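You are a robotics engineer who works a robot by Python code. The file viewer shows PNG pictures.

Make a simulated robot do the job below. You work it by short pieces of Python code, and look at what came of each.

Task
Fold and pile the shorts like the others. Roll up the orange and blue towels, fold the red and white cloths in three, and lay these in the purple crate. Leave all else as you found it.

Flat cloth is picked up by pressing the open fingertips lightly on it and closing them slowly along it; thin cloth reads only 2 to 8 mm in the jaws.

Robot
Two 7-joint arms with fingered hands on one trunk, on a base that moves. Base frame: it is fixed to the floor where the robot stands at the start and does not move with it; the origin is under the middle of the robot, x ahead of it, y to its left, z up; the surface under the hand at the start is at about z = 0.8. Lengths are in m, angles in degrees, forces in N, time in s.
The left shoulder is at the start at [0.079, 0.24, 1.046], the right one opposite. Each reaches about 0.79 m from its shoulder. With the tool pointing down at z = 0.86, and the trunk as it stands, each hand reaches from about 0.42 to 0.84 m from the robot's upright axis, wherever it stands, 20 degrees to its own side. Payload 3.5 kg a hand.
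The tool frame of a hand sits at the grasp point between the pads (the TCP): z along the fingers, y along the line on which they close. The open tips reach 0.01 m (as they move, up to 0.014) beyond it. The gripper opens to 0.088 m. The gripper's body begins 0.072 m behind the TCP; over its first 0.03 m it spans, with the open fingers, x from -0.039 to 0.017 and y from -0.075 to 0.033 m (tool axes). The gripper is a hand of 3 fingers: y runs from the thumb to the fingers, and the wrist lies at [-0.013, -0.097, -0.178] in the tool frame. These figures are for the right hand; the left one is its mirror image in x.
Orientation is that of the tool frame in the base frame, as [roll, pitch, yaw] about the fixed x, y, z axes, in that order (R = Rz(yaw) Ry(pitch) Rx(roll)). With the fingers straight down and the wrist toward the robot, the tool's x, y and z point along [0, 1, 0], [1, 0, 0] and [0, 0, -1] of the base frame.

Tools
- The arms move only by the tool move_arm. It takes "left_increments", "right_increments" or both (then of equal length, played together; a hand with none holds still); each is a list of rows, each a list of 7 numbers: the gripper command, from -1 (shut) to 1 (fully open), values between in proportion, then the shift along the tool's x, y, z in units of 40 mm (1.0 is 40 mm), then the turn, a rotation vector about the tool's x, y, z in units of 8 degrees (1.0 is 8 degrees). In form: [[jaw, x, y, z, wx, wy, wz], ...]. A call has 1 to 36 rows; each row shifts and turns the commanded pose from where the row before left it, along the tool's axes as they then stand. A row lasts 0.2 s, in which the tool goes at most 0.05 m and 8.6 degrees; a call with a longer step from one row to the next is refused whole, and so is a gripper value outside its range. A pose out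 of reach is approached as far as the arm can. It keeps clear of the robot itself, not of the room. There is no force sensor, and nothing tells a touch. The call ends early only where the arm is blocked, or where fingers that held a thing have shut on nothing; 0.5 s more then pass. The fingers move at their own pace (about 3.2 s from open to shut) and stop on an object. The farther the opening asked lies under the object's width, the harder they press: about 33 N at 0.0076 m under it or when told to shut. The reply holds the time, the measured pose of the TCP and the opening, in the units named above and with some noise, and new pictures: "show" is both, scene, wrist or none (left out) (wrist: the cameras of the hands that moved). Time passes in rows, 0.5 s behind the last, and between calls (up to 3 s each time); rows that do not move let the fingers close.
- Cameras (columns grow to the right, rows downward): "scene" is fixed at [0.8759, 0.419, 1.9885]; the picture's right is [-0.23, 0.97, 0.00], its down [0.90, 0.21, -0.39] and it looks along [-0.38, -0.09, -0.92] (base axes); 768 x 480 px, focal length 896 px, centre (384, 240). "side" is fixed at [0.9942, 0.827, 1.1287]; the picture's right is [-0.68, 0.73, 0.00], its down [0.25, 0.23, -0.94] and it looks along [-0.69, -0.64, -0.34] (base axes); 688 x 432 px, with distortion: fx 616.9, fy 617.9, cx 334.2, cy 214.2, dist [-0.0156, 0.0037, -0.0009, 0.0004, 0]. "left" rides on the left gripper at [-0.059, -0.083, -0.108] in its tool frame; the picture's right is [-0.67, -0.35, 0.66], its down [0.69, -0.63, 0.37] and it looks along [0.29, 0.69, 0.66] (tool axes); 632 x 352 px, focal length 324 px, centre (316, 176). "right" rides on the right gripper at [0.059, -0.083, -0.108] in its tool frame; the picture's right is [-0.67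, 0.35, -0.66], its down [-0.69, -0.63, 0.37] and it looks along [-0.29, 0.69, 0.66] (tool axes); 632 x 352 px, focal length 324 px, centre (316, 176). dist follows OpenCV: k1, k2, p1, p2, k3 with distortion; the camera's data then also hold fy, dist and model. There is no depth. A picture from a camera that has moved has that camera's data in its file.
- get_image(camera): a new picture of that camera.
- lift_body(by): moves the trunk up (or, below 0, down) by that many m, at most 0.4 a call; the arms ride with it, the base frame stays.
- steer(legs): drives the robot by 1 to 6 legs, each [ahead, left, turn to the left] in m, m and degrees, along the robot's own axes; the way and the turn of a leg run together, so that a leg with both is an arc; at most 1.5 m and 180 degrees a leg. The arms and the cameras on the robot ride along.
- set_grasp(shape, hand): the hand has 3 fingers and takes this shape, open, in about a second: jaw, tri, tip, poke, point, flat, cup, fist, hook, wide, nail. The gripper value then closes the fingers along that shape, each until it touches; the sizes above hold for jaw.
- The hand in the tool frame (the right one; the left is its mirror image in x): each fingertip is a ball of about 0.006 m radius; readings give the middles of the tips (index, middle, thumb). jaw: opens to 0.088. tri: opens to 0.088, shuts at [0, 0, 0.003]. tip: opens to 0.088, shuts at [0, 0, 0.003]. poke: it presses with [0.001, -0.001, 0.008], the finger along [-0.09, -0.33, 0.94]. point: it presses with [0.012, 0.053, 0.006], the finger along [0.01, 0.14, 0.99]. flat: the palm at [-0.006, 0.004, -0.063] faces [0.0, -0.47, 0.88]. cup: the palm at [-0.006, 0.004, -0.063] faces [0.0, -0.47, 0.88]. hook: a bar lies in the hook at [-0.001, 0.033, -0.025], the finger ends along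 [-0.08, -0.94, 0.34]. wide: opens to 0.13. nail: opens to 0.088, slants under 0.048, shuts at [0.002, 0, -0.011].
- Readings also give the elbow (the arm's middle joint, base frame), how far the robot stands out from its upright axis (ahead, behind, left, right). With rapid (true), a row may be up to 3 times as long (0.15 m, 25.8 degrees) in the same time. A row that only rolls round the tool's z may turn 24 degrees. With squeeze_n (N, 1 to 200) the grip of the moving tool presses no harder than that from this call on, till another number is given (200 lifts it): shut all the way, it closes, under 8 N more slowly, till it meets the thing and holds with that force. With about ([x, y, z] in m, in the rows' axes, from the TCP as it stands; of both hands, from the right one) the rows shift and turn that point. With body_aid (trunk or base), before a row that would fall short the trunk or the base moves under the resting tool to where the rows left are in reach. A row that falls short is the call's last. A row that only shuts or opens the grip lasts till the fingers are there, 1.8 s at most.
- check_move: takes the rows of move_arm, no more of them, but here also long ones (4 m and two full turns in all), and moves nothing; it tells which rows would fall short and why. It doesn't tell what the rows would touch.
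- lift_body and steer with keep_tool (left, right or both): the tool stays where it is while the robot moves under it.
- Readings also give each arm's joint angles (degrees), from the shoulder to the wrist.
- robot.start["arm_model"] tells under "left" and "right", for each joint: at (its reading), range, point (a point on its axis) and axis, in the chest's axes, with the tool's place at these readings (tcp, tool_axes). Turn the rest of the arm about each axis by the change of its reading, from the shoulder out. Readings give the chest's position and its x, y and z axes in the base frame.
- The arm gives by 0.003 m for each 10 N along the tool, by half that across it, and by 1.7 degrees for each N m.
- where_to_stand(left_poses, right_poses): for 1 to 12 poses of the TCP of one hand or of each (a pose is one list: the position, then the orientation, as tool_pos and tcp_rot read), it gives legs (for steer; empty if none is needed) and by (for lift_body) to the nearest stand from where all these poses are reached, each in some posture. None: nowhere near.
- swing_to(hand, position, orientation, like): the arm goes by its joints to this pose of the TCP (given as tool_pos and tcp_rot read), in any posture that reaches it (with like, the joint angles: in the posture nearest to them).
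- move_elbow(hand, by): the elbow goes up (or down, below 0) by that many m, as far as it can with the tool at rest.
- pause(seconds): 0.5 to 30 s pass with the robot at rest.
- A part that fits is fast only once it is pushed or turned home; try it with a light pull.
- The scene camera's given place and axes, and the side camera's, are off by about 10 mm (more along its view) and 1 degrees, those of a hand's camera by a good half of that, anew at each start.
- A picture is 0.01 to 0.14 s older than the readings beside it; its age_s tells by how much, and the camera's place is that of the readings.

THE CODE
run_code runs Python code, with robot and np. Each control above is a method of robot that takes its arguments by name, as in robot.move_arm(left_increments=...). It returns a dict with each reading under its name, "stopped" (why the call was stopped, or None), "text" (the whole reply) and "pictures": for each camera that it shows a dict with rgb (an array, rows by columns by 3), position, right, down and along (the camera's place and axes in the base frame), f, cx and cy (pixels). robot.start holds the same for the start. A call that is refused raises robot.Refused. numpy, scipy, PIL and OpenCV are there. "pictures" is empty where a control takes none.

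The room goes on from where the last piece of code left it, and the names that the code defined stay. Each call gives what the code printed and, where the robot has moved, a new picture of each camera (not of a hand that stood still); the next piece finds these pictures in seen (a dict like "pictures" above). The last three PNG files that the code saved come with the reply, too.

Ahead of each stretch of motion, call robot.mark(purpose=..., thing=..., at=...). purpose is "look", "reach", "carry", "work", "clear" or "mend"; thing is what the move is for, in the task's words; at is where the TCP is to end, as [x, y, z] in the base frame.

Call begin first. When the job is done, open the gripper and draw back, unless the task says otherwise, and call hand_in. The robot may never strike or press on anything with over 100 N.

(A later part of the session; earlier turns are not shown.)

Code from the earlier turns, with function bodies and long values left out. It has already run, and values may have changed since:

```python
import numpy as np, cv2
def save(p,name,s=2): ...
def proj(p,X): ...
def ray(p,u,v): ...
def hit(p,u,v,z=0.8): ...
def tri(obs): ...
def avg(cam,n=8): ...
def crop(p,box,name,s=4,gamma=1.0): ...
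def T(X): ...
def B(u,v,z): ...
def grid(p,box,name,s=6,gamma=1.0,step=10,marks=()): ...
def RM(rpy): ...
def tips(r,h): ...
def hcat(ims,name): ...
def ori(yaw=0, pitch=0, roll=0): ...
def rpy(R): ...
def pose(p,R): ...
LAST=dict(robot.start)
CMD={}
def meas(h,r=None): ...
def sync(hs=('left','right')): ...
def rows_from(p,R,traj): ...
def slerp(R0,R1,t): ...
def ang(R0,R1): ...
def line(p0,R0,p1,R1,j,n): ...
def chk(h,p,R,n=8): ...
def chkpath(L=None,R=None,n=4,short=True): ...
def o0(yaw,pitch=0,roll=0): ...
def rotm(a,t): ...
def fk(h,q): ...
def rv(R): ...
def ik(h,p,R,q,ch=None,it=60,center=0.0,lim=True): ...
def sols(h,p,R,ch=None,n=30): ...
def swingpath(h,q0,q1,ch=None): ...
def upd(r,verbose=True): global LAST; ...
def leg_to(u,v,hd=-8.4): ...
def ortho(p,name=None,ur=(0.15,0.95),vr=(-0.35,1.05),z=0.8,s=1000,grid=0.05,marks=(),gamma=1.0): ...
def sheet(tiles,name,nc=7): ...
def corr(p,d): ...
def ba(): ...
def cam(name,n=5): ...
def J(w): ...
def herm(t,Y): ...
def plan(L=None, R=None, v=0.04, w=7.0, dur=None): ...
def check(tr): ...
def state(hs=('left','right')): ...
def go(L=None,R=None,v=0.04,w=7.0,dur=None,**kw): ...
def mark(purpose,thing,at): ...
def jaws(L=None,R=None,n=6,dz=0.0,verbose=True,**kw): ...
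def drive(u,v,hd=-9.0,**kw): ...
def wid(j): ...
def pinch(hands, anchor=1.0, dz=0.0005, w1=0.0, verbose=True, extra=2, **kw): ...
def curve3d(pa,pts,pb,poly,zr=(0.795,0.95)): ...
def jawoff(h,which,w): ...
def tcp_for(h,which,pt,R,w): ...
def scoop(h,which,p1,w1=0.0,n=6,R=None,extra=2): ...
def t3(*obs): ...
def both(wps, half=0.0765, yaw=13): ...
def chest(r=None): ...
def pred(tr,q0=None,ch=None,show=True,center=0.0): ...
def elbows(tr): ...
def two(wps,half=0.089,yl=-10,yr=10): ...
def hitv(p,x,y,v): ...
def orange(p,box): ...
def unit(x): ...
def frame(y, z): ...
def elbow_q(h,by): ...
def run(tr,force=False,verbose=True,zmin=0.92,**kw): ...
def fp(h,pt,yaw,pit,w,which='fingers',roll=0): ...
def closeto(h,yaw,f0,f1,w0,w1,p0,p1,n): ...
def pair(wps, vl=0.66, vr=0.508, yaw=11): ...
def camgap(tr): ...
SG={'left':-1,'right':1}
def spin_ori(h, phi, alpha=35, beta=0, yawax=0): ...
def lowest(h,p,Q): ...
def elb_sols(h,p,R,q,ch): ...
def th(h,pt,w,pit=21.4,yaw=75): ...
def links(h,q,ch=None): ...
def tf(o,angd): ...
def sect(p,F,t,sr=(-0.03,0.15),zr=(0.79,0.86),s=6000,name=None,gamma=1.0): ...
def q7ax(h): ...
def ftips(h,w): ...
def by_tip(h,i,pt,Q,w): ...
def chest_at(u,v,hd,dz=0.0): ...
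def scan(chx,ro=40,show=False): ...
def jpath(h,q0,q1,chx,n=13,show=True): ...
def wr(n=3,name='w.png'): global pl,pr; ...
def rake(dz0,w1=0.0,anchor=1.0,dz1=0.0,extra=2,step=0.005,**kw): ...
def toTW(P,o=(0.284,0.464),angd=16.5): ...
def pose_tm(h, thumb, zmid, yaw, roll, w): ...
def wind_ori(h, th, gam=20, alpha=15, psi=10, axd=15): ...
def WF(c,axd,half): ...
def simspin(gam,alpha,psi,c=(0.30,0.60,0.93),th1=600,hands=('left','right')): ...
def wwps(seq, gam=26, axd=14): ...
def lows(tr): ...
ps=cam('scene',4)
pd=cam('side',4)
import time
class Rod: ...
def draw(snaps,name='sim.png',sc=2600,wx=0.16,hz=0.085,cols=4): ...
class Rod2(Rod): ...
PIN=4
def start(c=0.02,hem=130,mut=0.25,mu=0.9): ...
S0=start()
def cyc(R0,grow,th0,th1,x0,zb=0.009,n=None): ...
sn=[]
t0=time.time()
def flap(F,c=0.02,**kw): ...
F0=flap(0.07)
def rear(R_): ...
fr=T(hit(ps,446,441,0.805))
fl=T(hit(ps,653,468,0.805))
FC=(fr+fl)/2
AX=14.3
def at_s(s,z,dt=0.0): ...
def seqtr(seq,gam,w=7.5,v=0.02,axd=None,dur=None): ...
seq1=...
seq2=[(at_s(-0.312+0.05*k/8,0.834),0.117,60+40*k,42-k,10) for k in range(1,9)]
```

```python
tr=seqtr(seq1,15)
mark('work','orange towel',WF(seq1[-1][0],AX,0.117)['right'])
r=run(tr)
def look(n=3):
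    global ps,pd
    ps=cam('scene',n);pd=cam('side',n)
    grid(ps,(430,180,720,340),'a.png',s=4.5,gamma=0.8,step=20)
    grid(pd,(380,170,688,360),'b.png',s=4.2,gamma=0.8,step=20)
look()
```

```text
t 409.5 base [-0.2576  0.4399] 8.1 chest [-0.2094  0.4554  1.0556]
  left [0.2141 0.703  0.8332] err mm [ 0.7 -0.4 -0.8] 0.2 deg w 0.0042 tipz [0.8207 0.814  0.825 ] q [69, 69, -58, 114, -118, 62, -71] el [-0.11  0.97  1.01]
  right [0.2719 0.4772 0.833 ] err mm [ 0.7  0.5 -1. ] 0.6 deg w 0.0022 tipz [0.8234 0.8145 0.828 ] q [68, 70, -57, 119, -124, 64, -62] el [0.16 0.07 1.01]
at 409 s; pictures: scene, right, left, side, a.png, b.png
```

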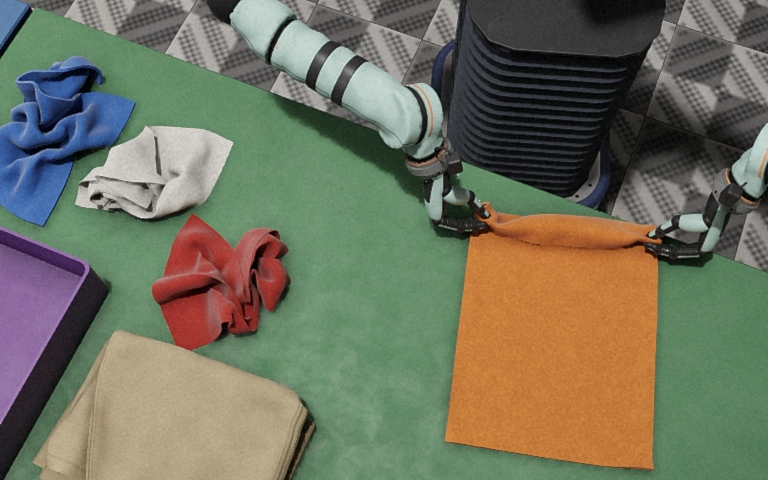

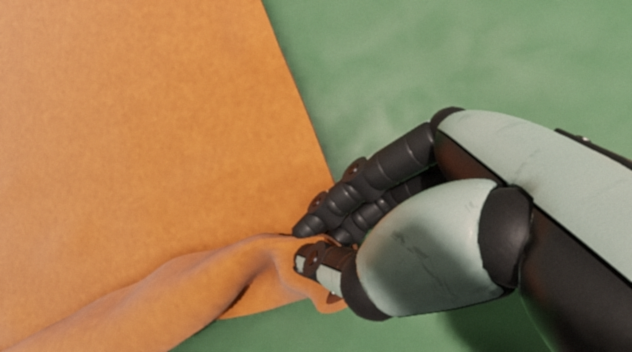

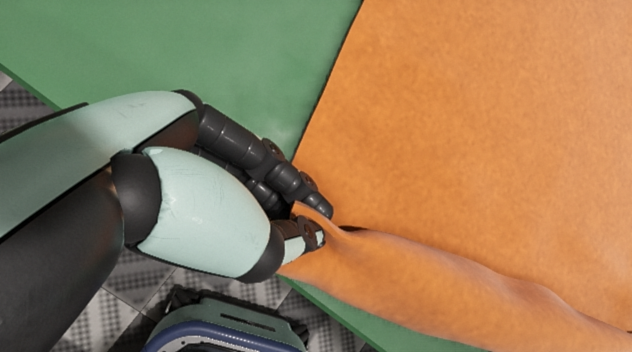

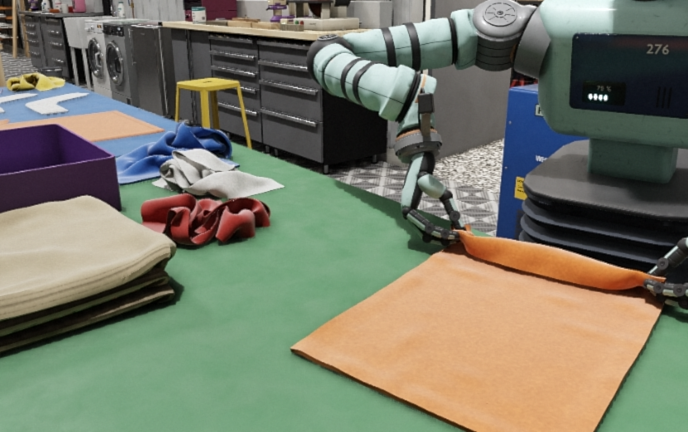

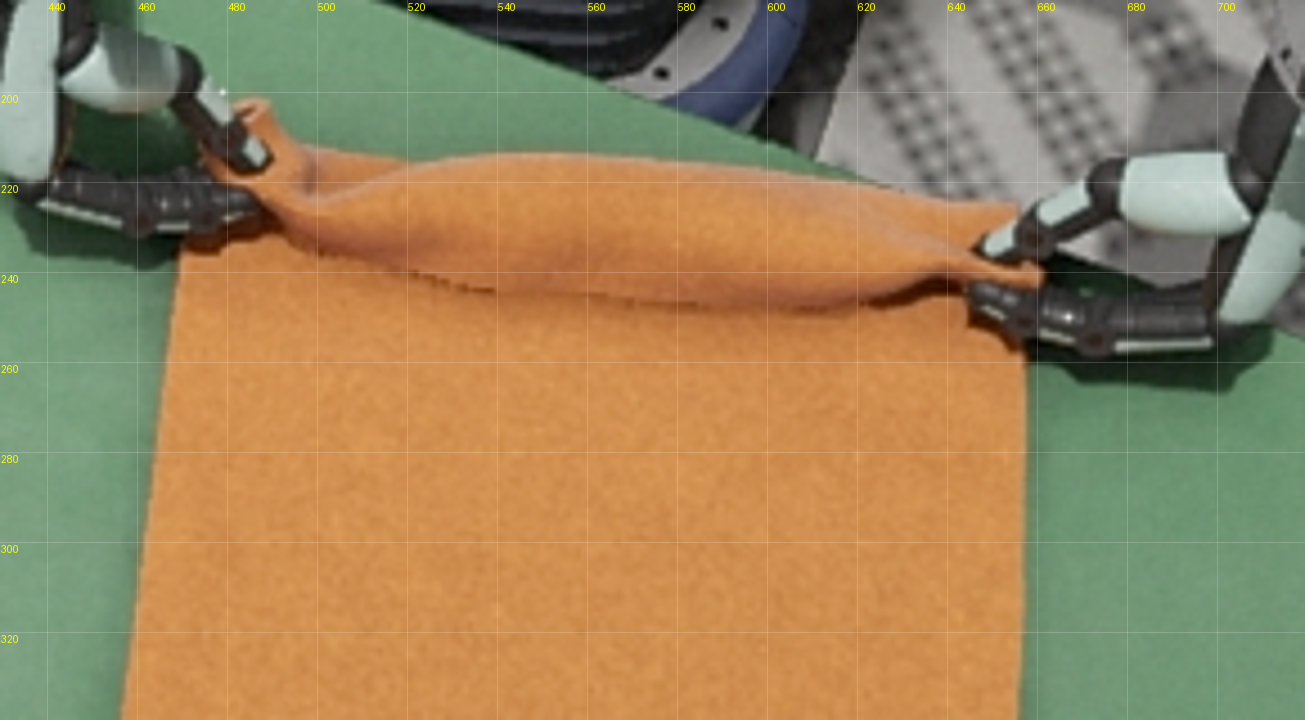

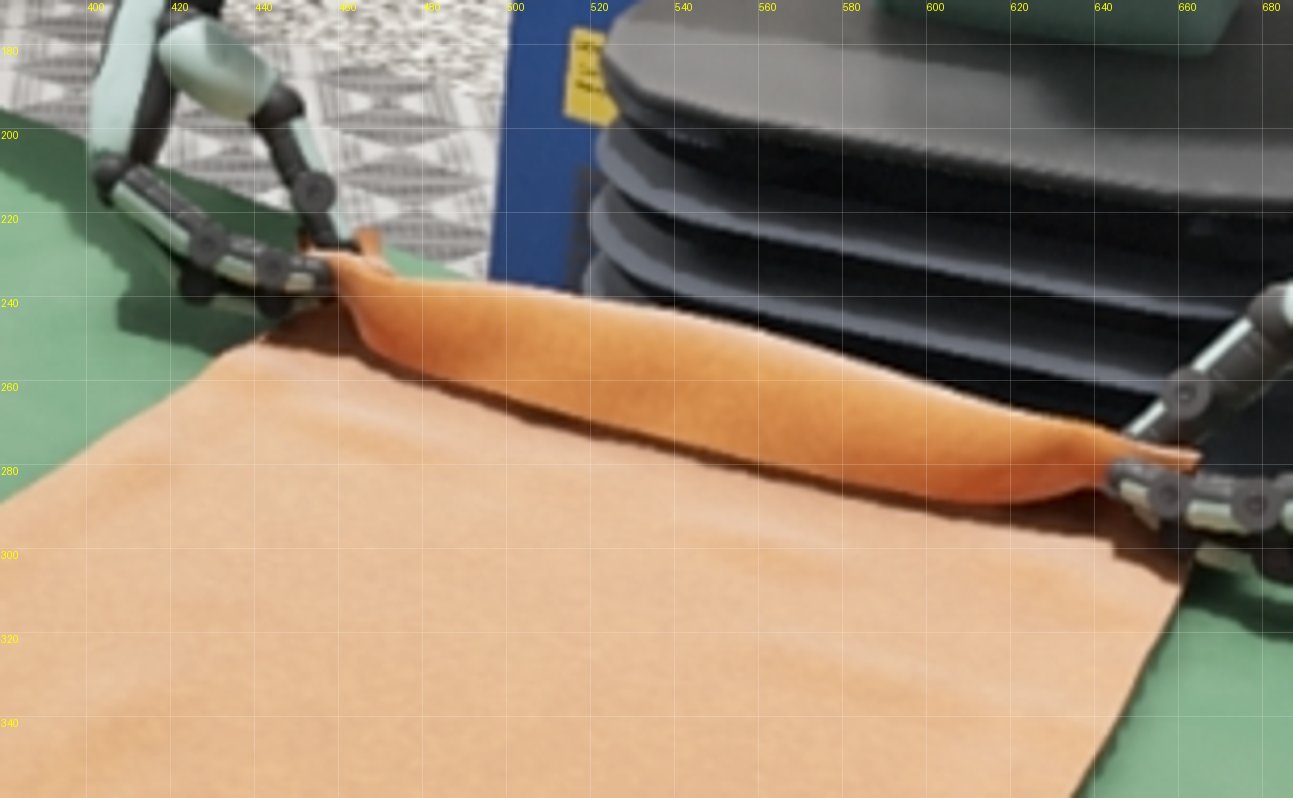

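```python
seq2=[(at_s(-0.300,0.834),0.1165,95,42,10),(at_s(-0.290,0.833),0.1165,135,42,10),(at_s(-0.285,0.832),0.116,175,41,10),(at_s(-0.282,0.828),0.116,210,40,10)]
tr=seqtr(seq2,15);print(lows(tr));pred(tr)
mark('work','orange towel',WF(seq2[-1][0],AX,0.117)['right'])
r=run(tr,zmin=0.89)
look()
```

```text
{'left': np.float64(0.8081), 'right': np.float64(0.8081)}
 pred left q [66, 52, -46, 79, -77, 89, 21] el end [-0.06  0.93  0.95] min z 0.95 v 0.93..0.97 err 0.0018
 pred right q [60, 53, -39, 86, -81, 84, 30] el end [0.17 0.12 0.94] min z 0.94 v 0.07..0.13 err 0.0018
t 414.2 base [-0.2576  0.4399] 8.1 chest [-0.2088  0.4554  1.0556]
  left [0.2436 0.7099 0.8273] err mm [ 0.9  0.  -0.7] 0.2 deg w 0.0038 tipz [0.8177 0.828  0.8263] q [66, 53, -46, 80, -76, 88, 22] el [-0.06  0.93  0.96]
  right [0.3012 0.4858 0.8272] err mm [ 1.2  0.7 -0.8] 0.5 deg w 0.0 tipz [0.8185 0.8261 0.8254] q [60, 54, -40, 87, -79, 83, 29] el [0.16 0.12 0.94]
at 414 s; pictures: scene, right, left, side, a.png, b.png
```

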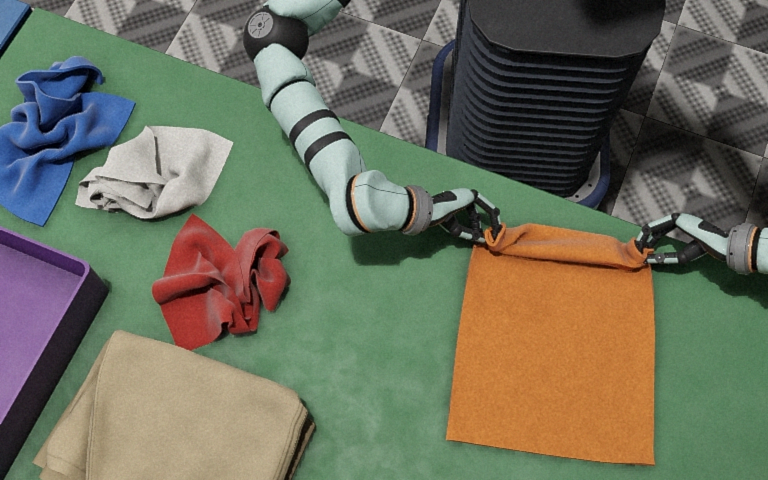

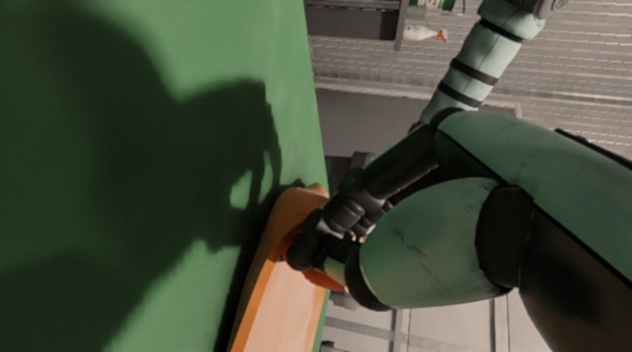

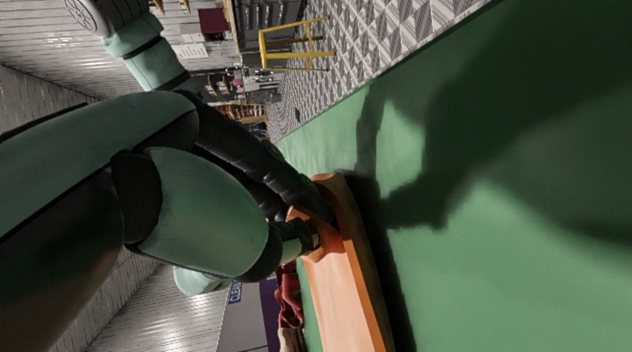

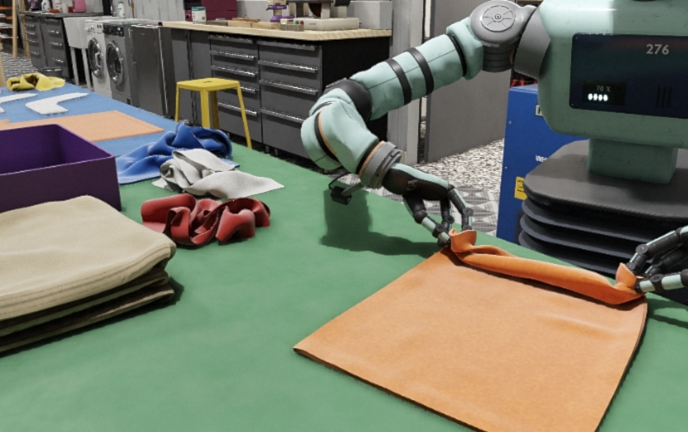

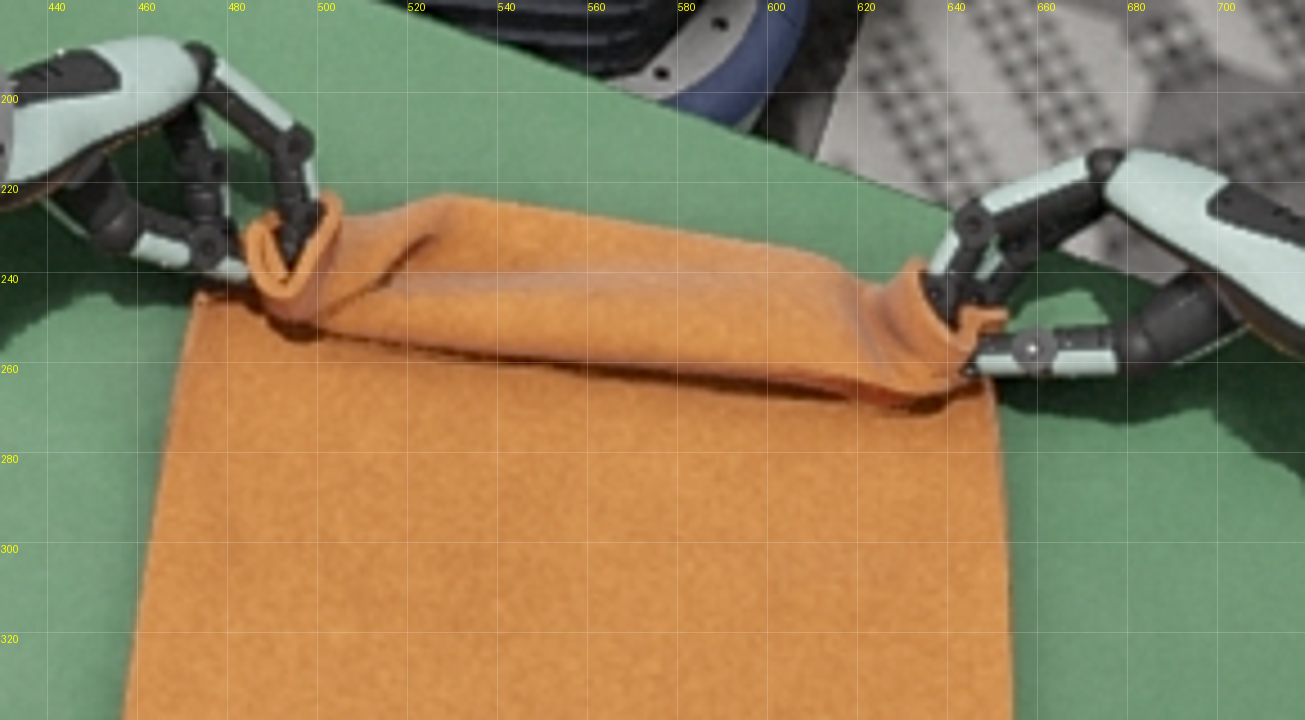

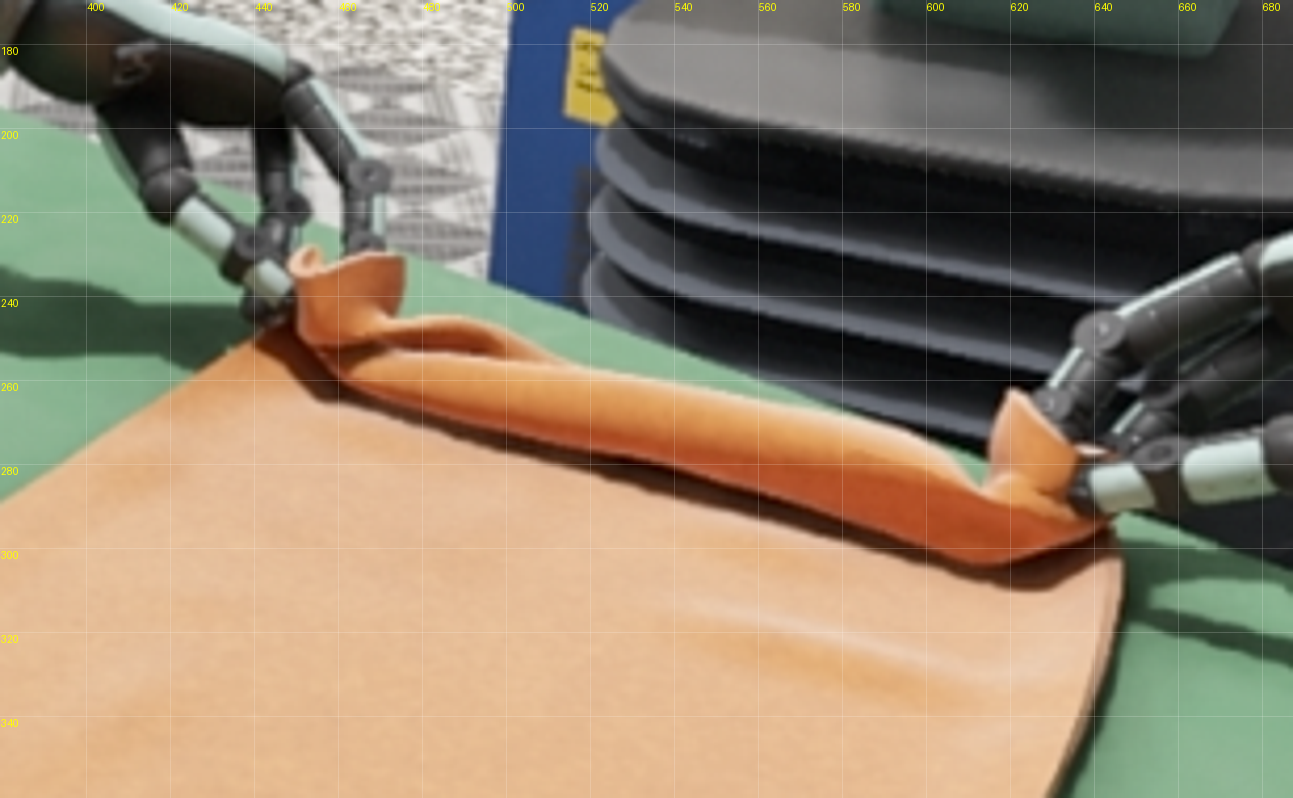

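```python
def plate_step(s,a0,b0,a1,b1,rad=0.008,mu=1.3):
    x0=s.x.copy();s.step();x=s.x;e=b1-a1;w=np.clip((x-a1)@e/(e@e+1e-12),0,1)[:,None];d=x-a1-w*e;n=np.sqrt((d*d).sum(1));k=n<rad+s.t/2
    if k.any():
        nn=d[k]/n[k,None];pen=rad+s.t/2-n[k];tt=np.c_[-nn[:,1],nn[:,0]];rel=(x-x0)[k]-((a1-a0)*(1-w[k])+(b1-b0)*w[k]);x[k]+=nn*pen[:,None]+tt*np.clip(-(rel*tt).sum(1),-mu*pen,mu*pen)[:,None];s.v=(x-x0)/s.dt
def stroke(s,pts,ln=0.1,rad=0.008,speed=0.08,mu=1.3,slope=0.0):
    # pts: front end of the plate's underside
    off=np.array([-ln,ln*slope]);P=[np.array(p,float)+[0,rad] for p in pts]
    for p,q in zip(P[:-1],P[1:]):
        n=max(int(np.linalg.norm(q-p)/speed/s.dt),1)
        for k in range(n):
            b0=p+(q-p)*k/n;b1=p+(q-p)*(k+1)/n;plate_step(s,b0+off,b0,b1+off,b1,rad,mu)
sn=[];t0=time.time();OV={}
for F,path in ((0.06,[(0.015,0.05),(0.06,0.07),(0.105,0.05),(0.125,0.02)]),(0.06,[(0.01,0.045),(0.05,0.06),(0.09,0.045),(0.10,0.022)]),(0.07,[(0.01,0.06),(0.07,0.085),(0.12,0.06),(0.14,0.02)]),(0.07,[(0.0,0.08),(0.07,0.10),(0.10,0.06),(0.125,0.025)])):
    R_=flap(F);sn.append((R_.x.copy(),'flap %.3f'%(R_.x[0,0]-R_.x[:,0].min()+0.0025)));i=rear(R_);p=R_.x[i].copy()
    for k,q in enumerate(path):
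        R_.move(i,[(p[0]+q[0],q[1])],0.1)
        if k:sn.append((R_.x.copy(),'turn %d'%R_.turn(),i))
    R_.rest(1.0);sn.append((R_.x.copy(),'released turn %d'%R_.turn()));OV[len(OV)]=R_
draw(sn,sc=2000,hz=0.11,cols=5,wx=0.14);print(time.time()-t0)
```

```text
7.570704698562622
at 414 s; pictures: sim.png
```

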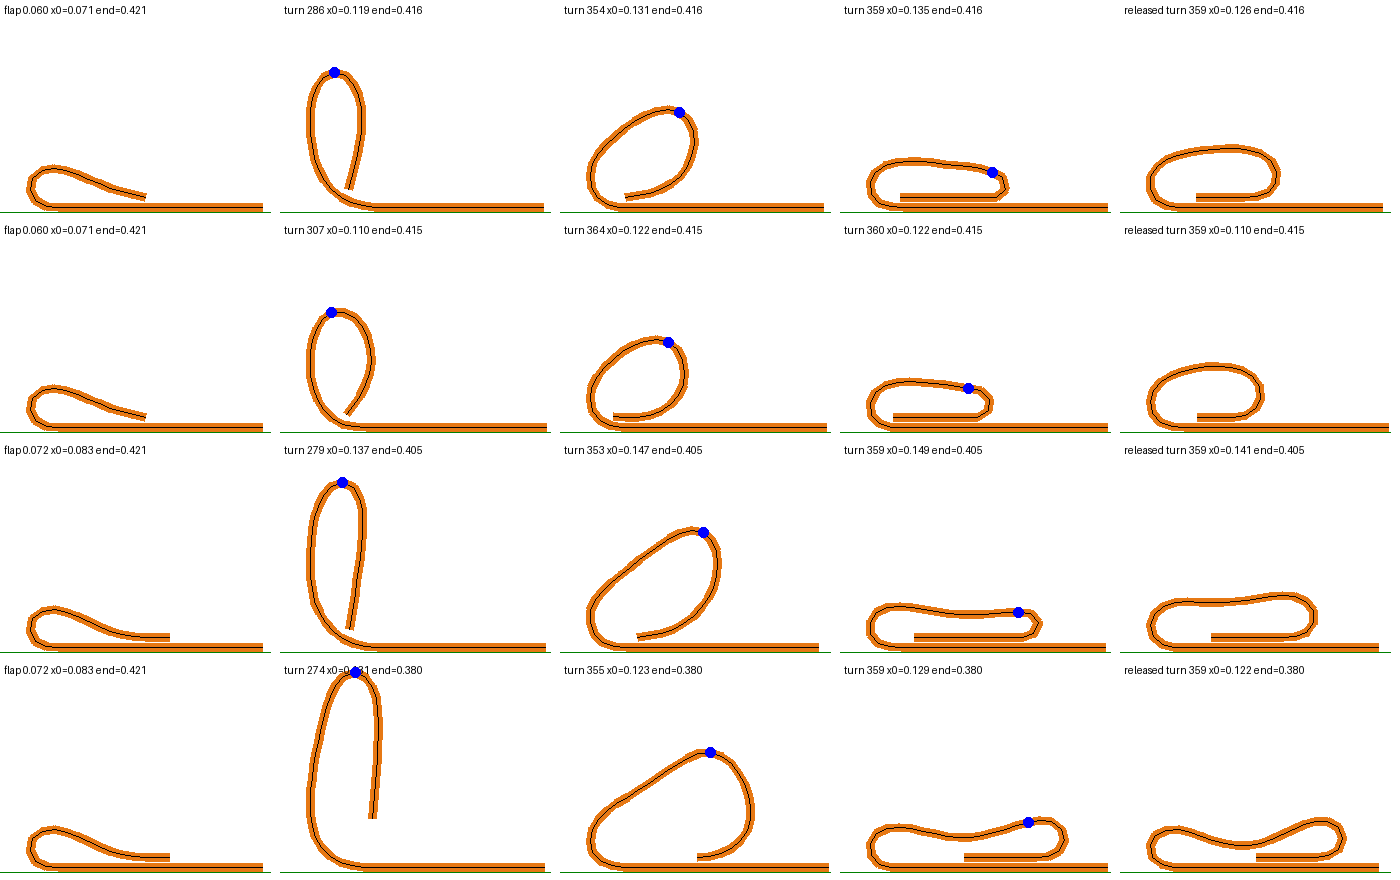

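```python
sn=[];t0=time.time()
for key,h0,gr in ((1,0.024,0.07),(1,0.019,0.06),(0,0.024,0.05)):
    R_=OV[key].copy();x0=R_.x[:,0].min();xs=x0+0.06
    stroke(R_,[(xs+0.3,0.06),(xs+0.3,h0)],ln=0.8)
    for k in range(5):
        a=xs+0.3+0.11*k;stroke(R_,[(a,h0+gr*0.055*k),(a+0.11,h0+gr*0.055*(k+1))],ln=1.2,speed=0.12);sn.append((R_.x.copy(),'h %.3f turn %d'%(h0,R_.turn())))
        if k in (0,2,4):
            Q_=R_.copy();Q_.rest(0.8);sn.append((Q_.x.copy(),' released turn %d'%Q_.turn()))
draw(sn,sc=2400,hz=0.07,cols=4,wx=0.14);print(time.time()-t0)
```

```text
9.02616262435913
at 414 s; pictures: sim.png
```

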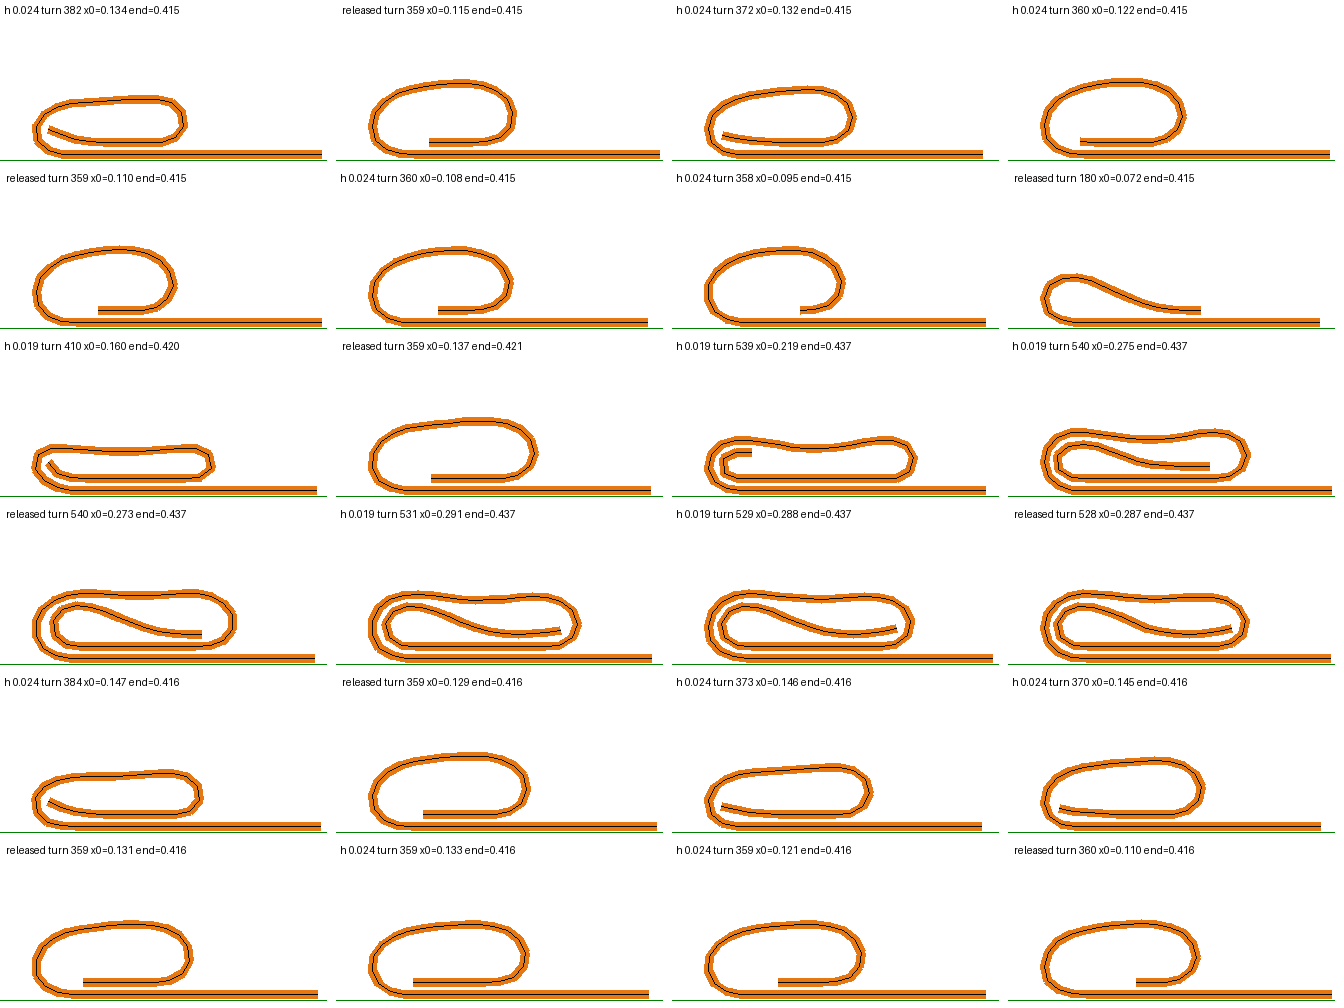

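```python
def dims(R_):
    x=R_.x;k=np.nonzero(x[:,1]>0.0045)[0];c=x[:k.max()+1];return c[:,0].min()-0.0025,np.ptp(c[:,0])+0.005,c[:,1].max()+0.0025
def flip(R_,H,A,zend,sn=None,mid=0.45):
    i=rear(R_);p=R_.x[i].copy()
    for k,q in enumerate([(0.1*A,p[1]+0.7*(H-p[1])),(mid*A,H),(0.85*A,zend+0.65*(H-zend)),(A,zend)]):
        R_.move(i,[(p[0]+q[0],q[1])],0.12)
        if sn is not None and k in(1,3):sn.append((R_.x.copy(),'turn %d'%R_.turn(),i))
    R_.rest(0.8)
    if sn is not None:sn.append((R_.x.copy(),'rel %d w%.3f h%.3f'%(R_.turn(),*dims(R_)[1:])))
sn=[];t0=time.time()
for H,A in ((0.06,0.11),(0.065,0.135)):
    R_=OV[1].copy()
    for k in range(4): flip(R_,H+0.004*k,A+0.008*k,0.02+0.003*k,sn)
draw(sn,sc=2000,hz=0.095,cols=6,wx=0.125);print(time.time()-t0)
```

```text
8.190324544906616
at 414 s; pictures: sim.png
```

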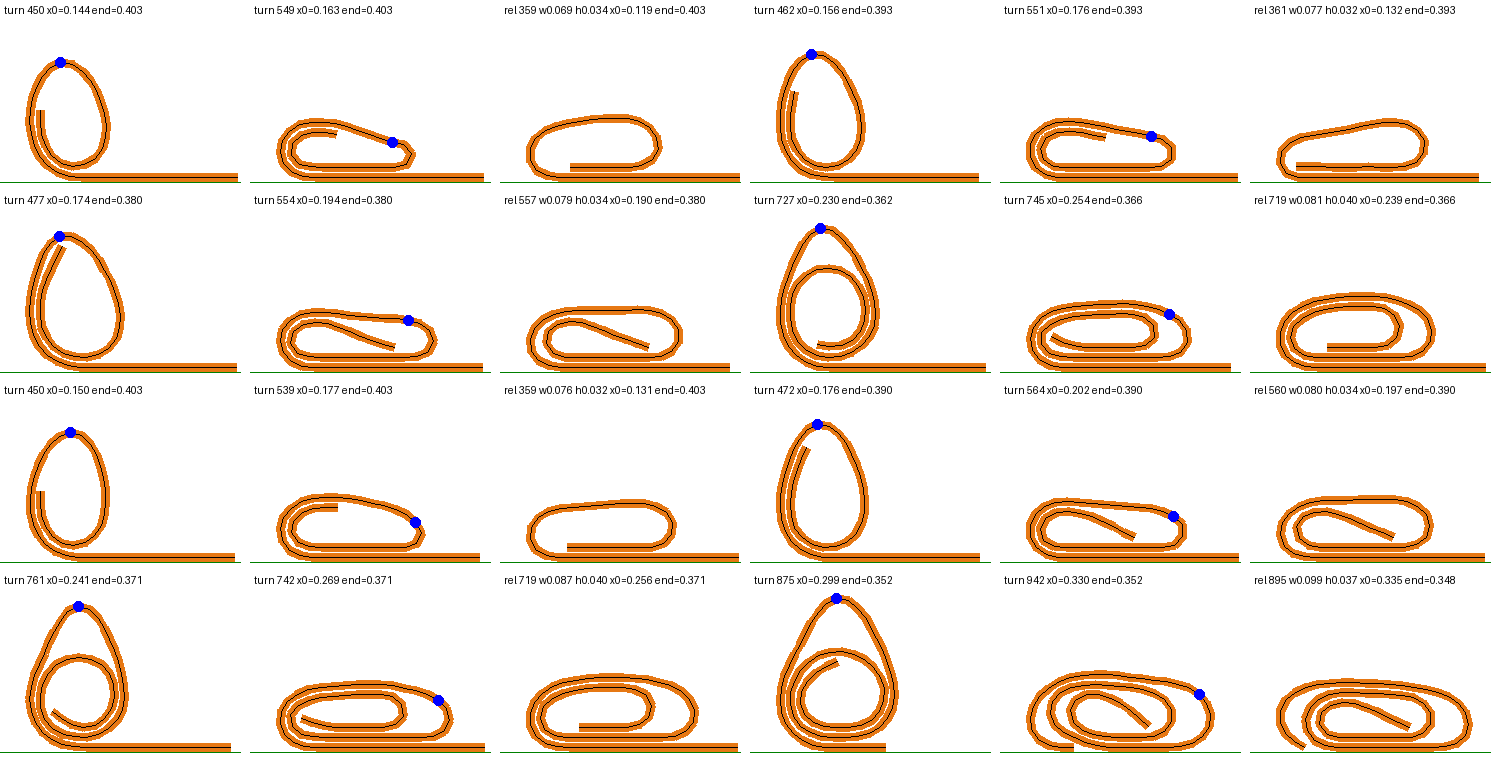

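```python
s3=[(at_s(-0.280,0.834),0.116,150,42,10),(at_s(-0.278,0.837),0.116,90,42,10),(at_s(-0.276,0.837),0.1165,35,44,15)]
W=wwps(s3,15,AX);P=WF(at_s(-0.273,0.832),AX,0.1165)
W['L'].append((P['left'],ori(AX,3,-38),None));W['R'].append((P['right'],ori(AX,3,38),None))
tr=plan(**W,v=0.02,w=8);print(len(tr['left']),lows(tr));pred(tr)
mark('mend','orange towel',P['right'])
r=run(tr,zmin=0.89)
look()
```

```text
31 {'left': np.float64(0.8111), 'right': np.float64(0.8111)}
 pred left q [69, 70, -64, 113, -141, 38, -102] el end [-0.1   0.97  1.01] min z 0.96 v 0.93..0.97 err 0.0003
 pred right q [70, 71, -66, 118, -152, 43, -91] el end [0.16 0.07 1.01] min z 0.94 v 0.07..0.13 err 0.0003
t 420.8 base [-0.2576  0.4399] 8.1 chest [-0.2092  0.4553  1.0551]
  left [0.2519 0.7126 0.831 ] err mm [ 0.6  0.  -1. ] 0.1 deg w 0.0035 tipz [0.8273 0.8157 0.8218] q [70, 70, -65, 114, -142, 38, -101] el [-0.11  0.97  1.01]
  right [0.3091 0.4881 0.8314] err mm [ 0.3  1.3 -0.6] 0.3 deg w 0.0003 tipz [0.8281 0.8173 0.8264] q [68, 71, -64, 118, -152, 43, -92] el [0.16 0.07 1.01]
at 421 s; pictures: scene, right, left, side, a.png, b.png
```

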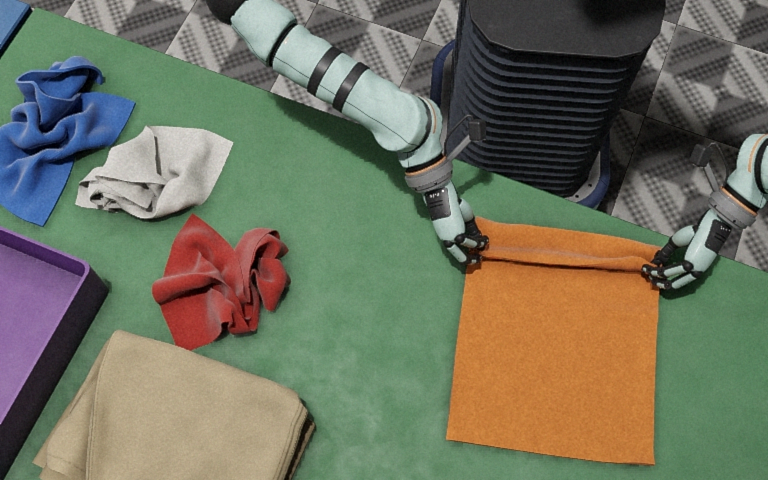

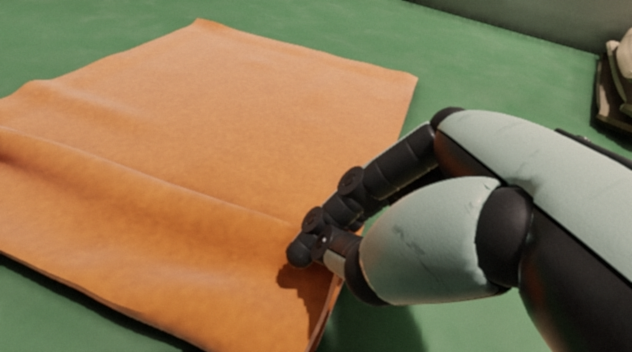

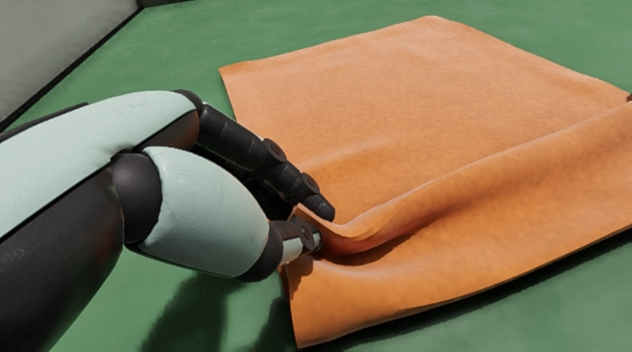

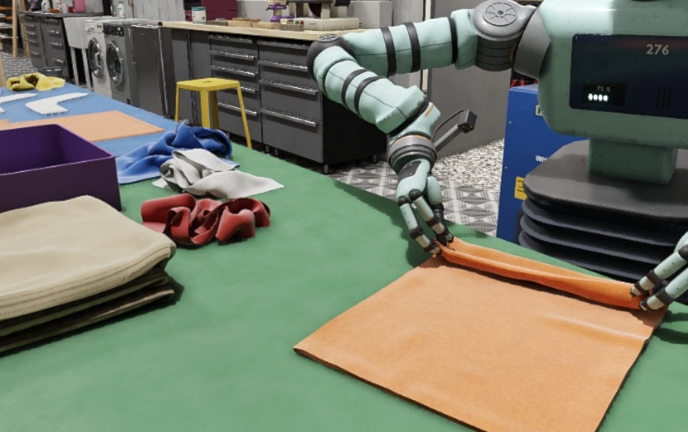

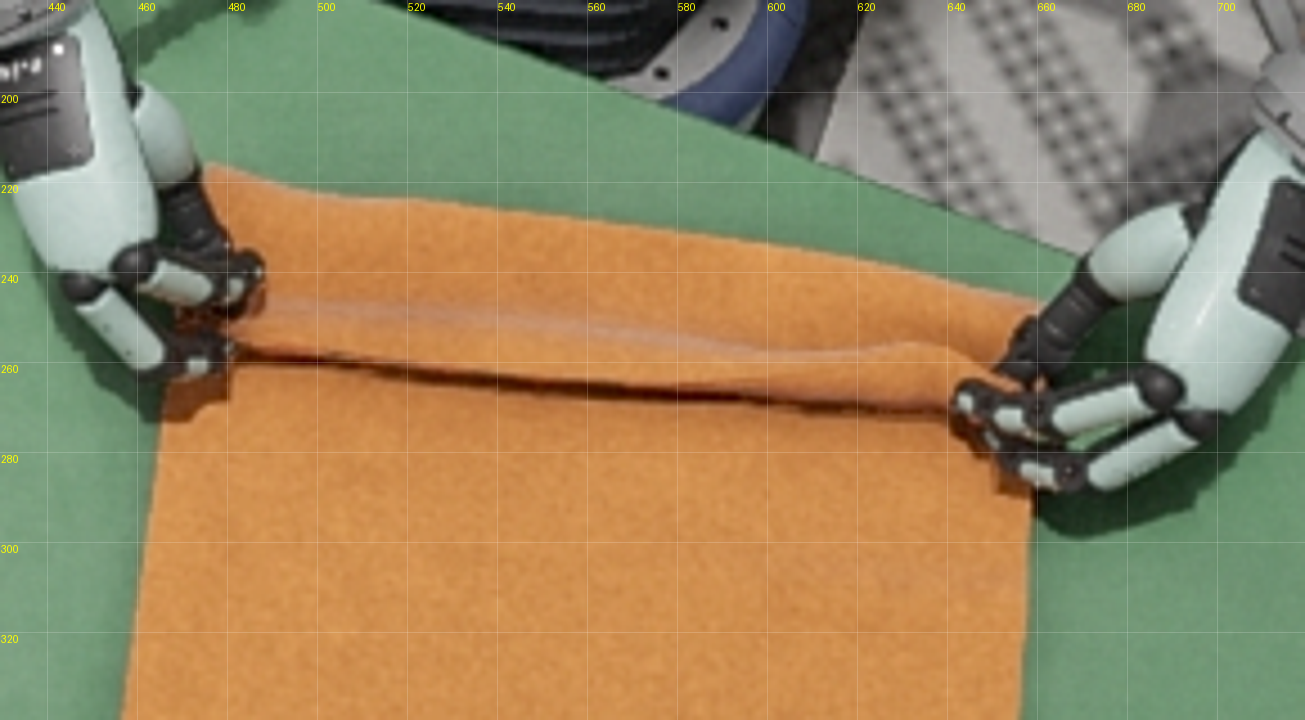

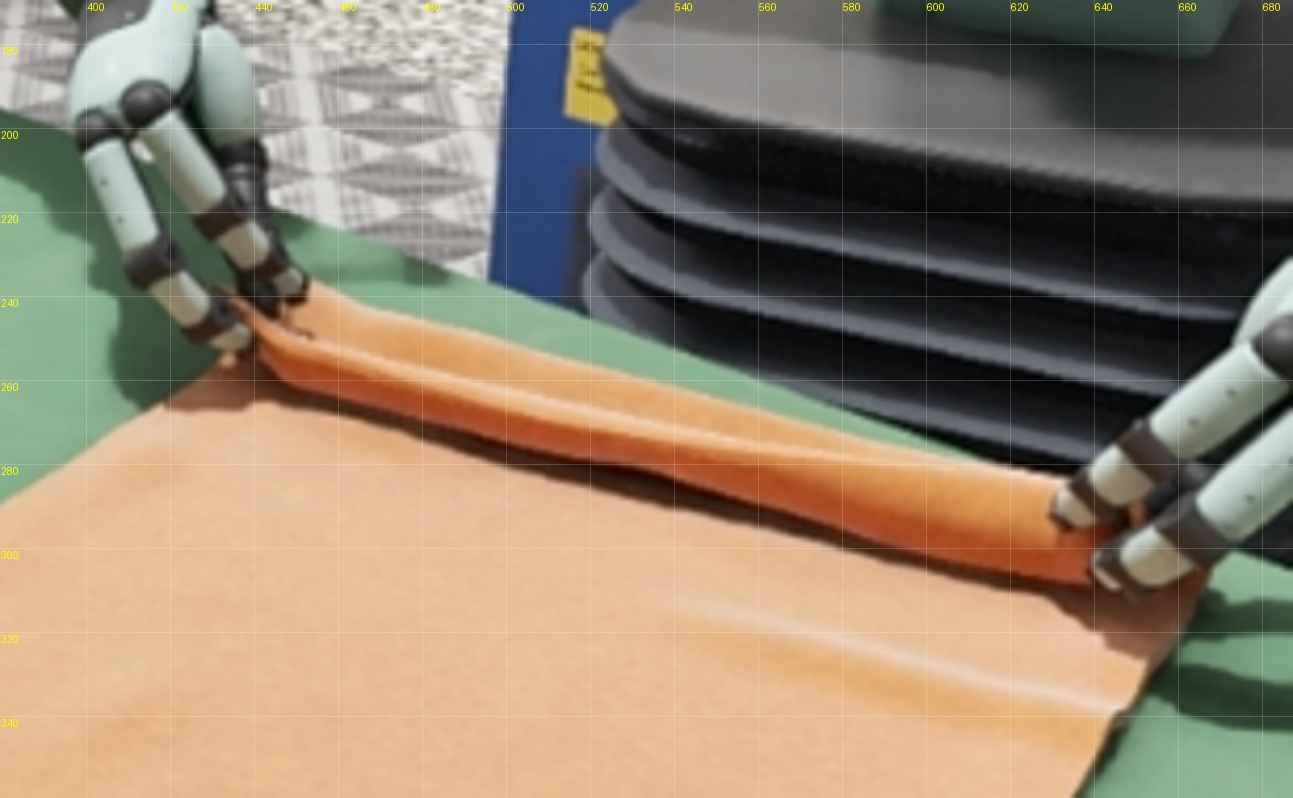

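```python
def relw(h,ds,dt,dz,Q=None,w=None,axd=None):
    a=np.radians(axd or AX);d=np.array([np.cos(a),np.sin(a),0]);n=np.array([-np.sin(a),np.cos(a),0])
    return (T(CMD[h][0])+ds*d-SG[h]*dt*n+np.array([0,0,dz]),Q,None if w is None else J(w))
tr=plan(L=[relw('left',0.004,0.0,0.002,None,0.028),relw('left',-0.005,0.006,0.028,ori(AX,8,-30),0.045)],R=[relw('right',0.004,0.0,0.002,None,0.028),relw('right',-0.005,0.006,0.028,ori(AX,8,30),0.045)],v=0.012,dur=[6,4])
pred(tr)
mark('clear','orange towel',relw('right',-0.005,0.006,0.028)[0])
r=run(tr)
look()
```

```text
pred left q [75, 72, -66, 119, -150, 48, -102] el end [-0.1   0.97  1.04] min z 1.01 v 0.97..0.97 err 0.0022
 pred right q [75, 73, -66, 124, -158, 55, -95] el end [0.16 0.07 1.03] min z 1.01 v 0.07..0.07 err 0.0022
t 424.0 base [-0.2576  0.4399] 8.1 chest [-0.2092  0.4553  1.0551]
  left [0.2457 0.7172 0.8593] err mm [ 0.7  0.  -0.7] 0.5 deg w 0.0438 tipz [0.8567 0.8505 0.8479] q [74, 72, -65, 120, -151, 49, -101] el [-0.11  0.98  1.03]
  right [0.3058 0.4803 0.8593] err mm [ 0.4  0.6 -0.7] 0.5 deg w 0.0438 tipz [0.8577 0.8503 0.8471] q [74, 73, -65, 124, -159, 55, -94] el [0.16 0.07 1.03]
at 424 s; pictures: scene, right, left, side, a.png, b.png
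```

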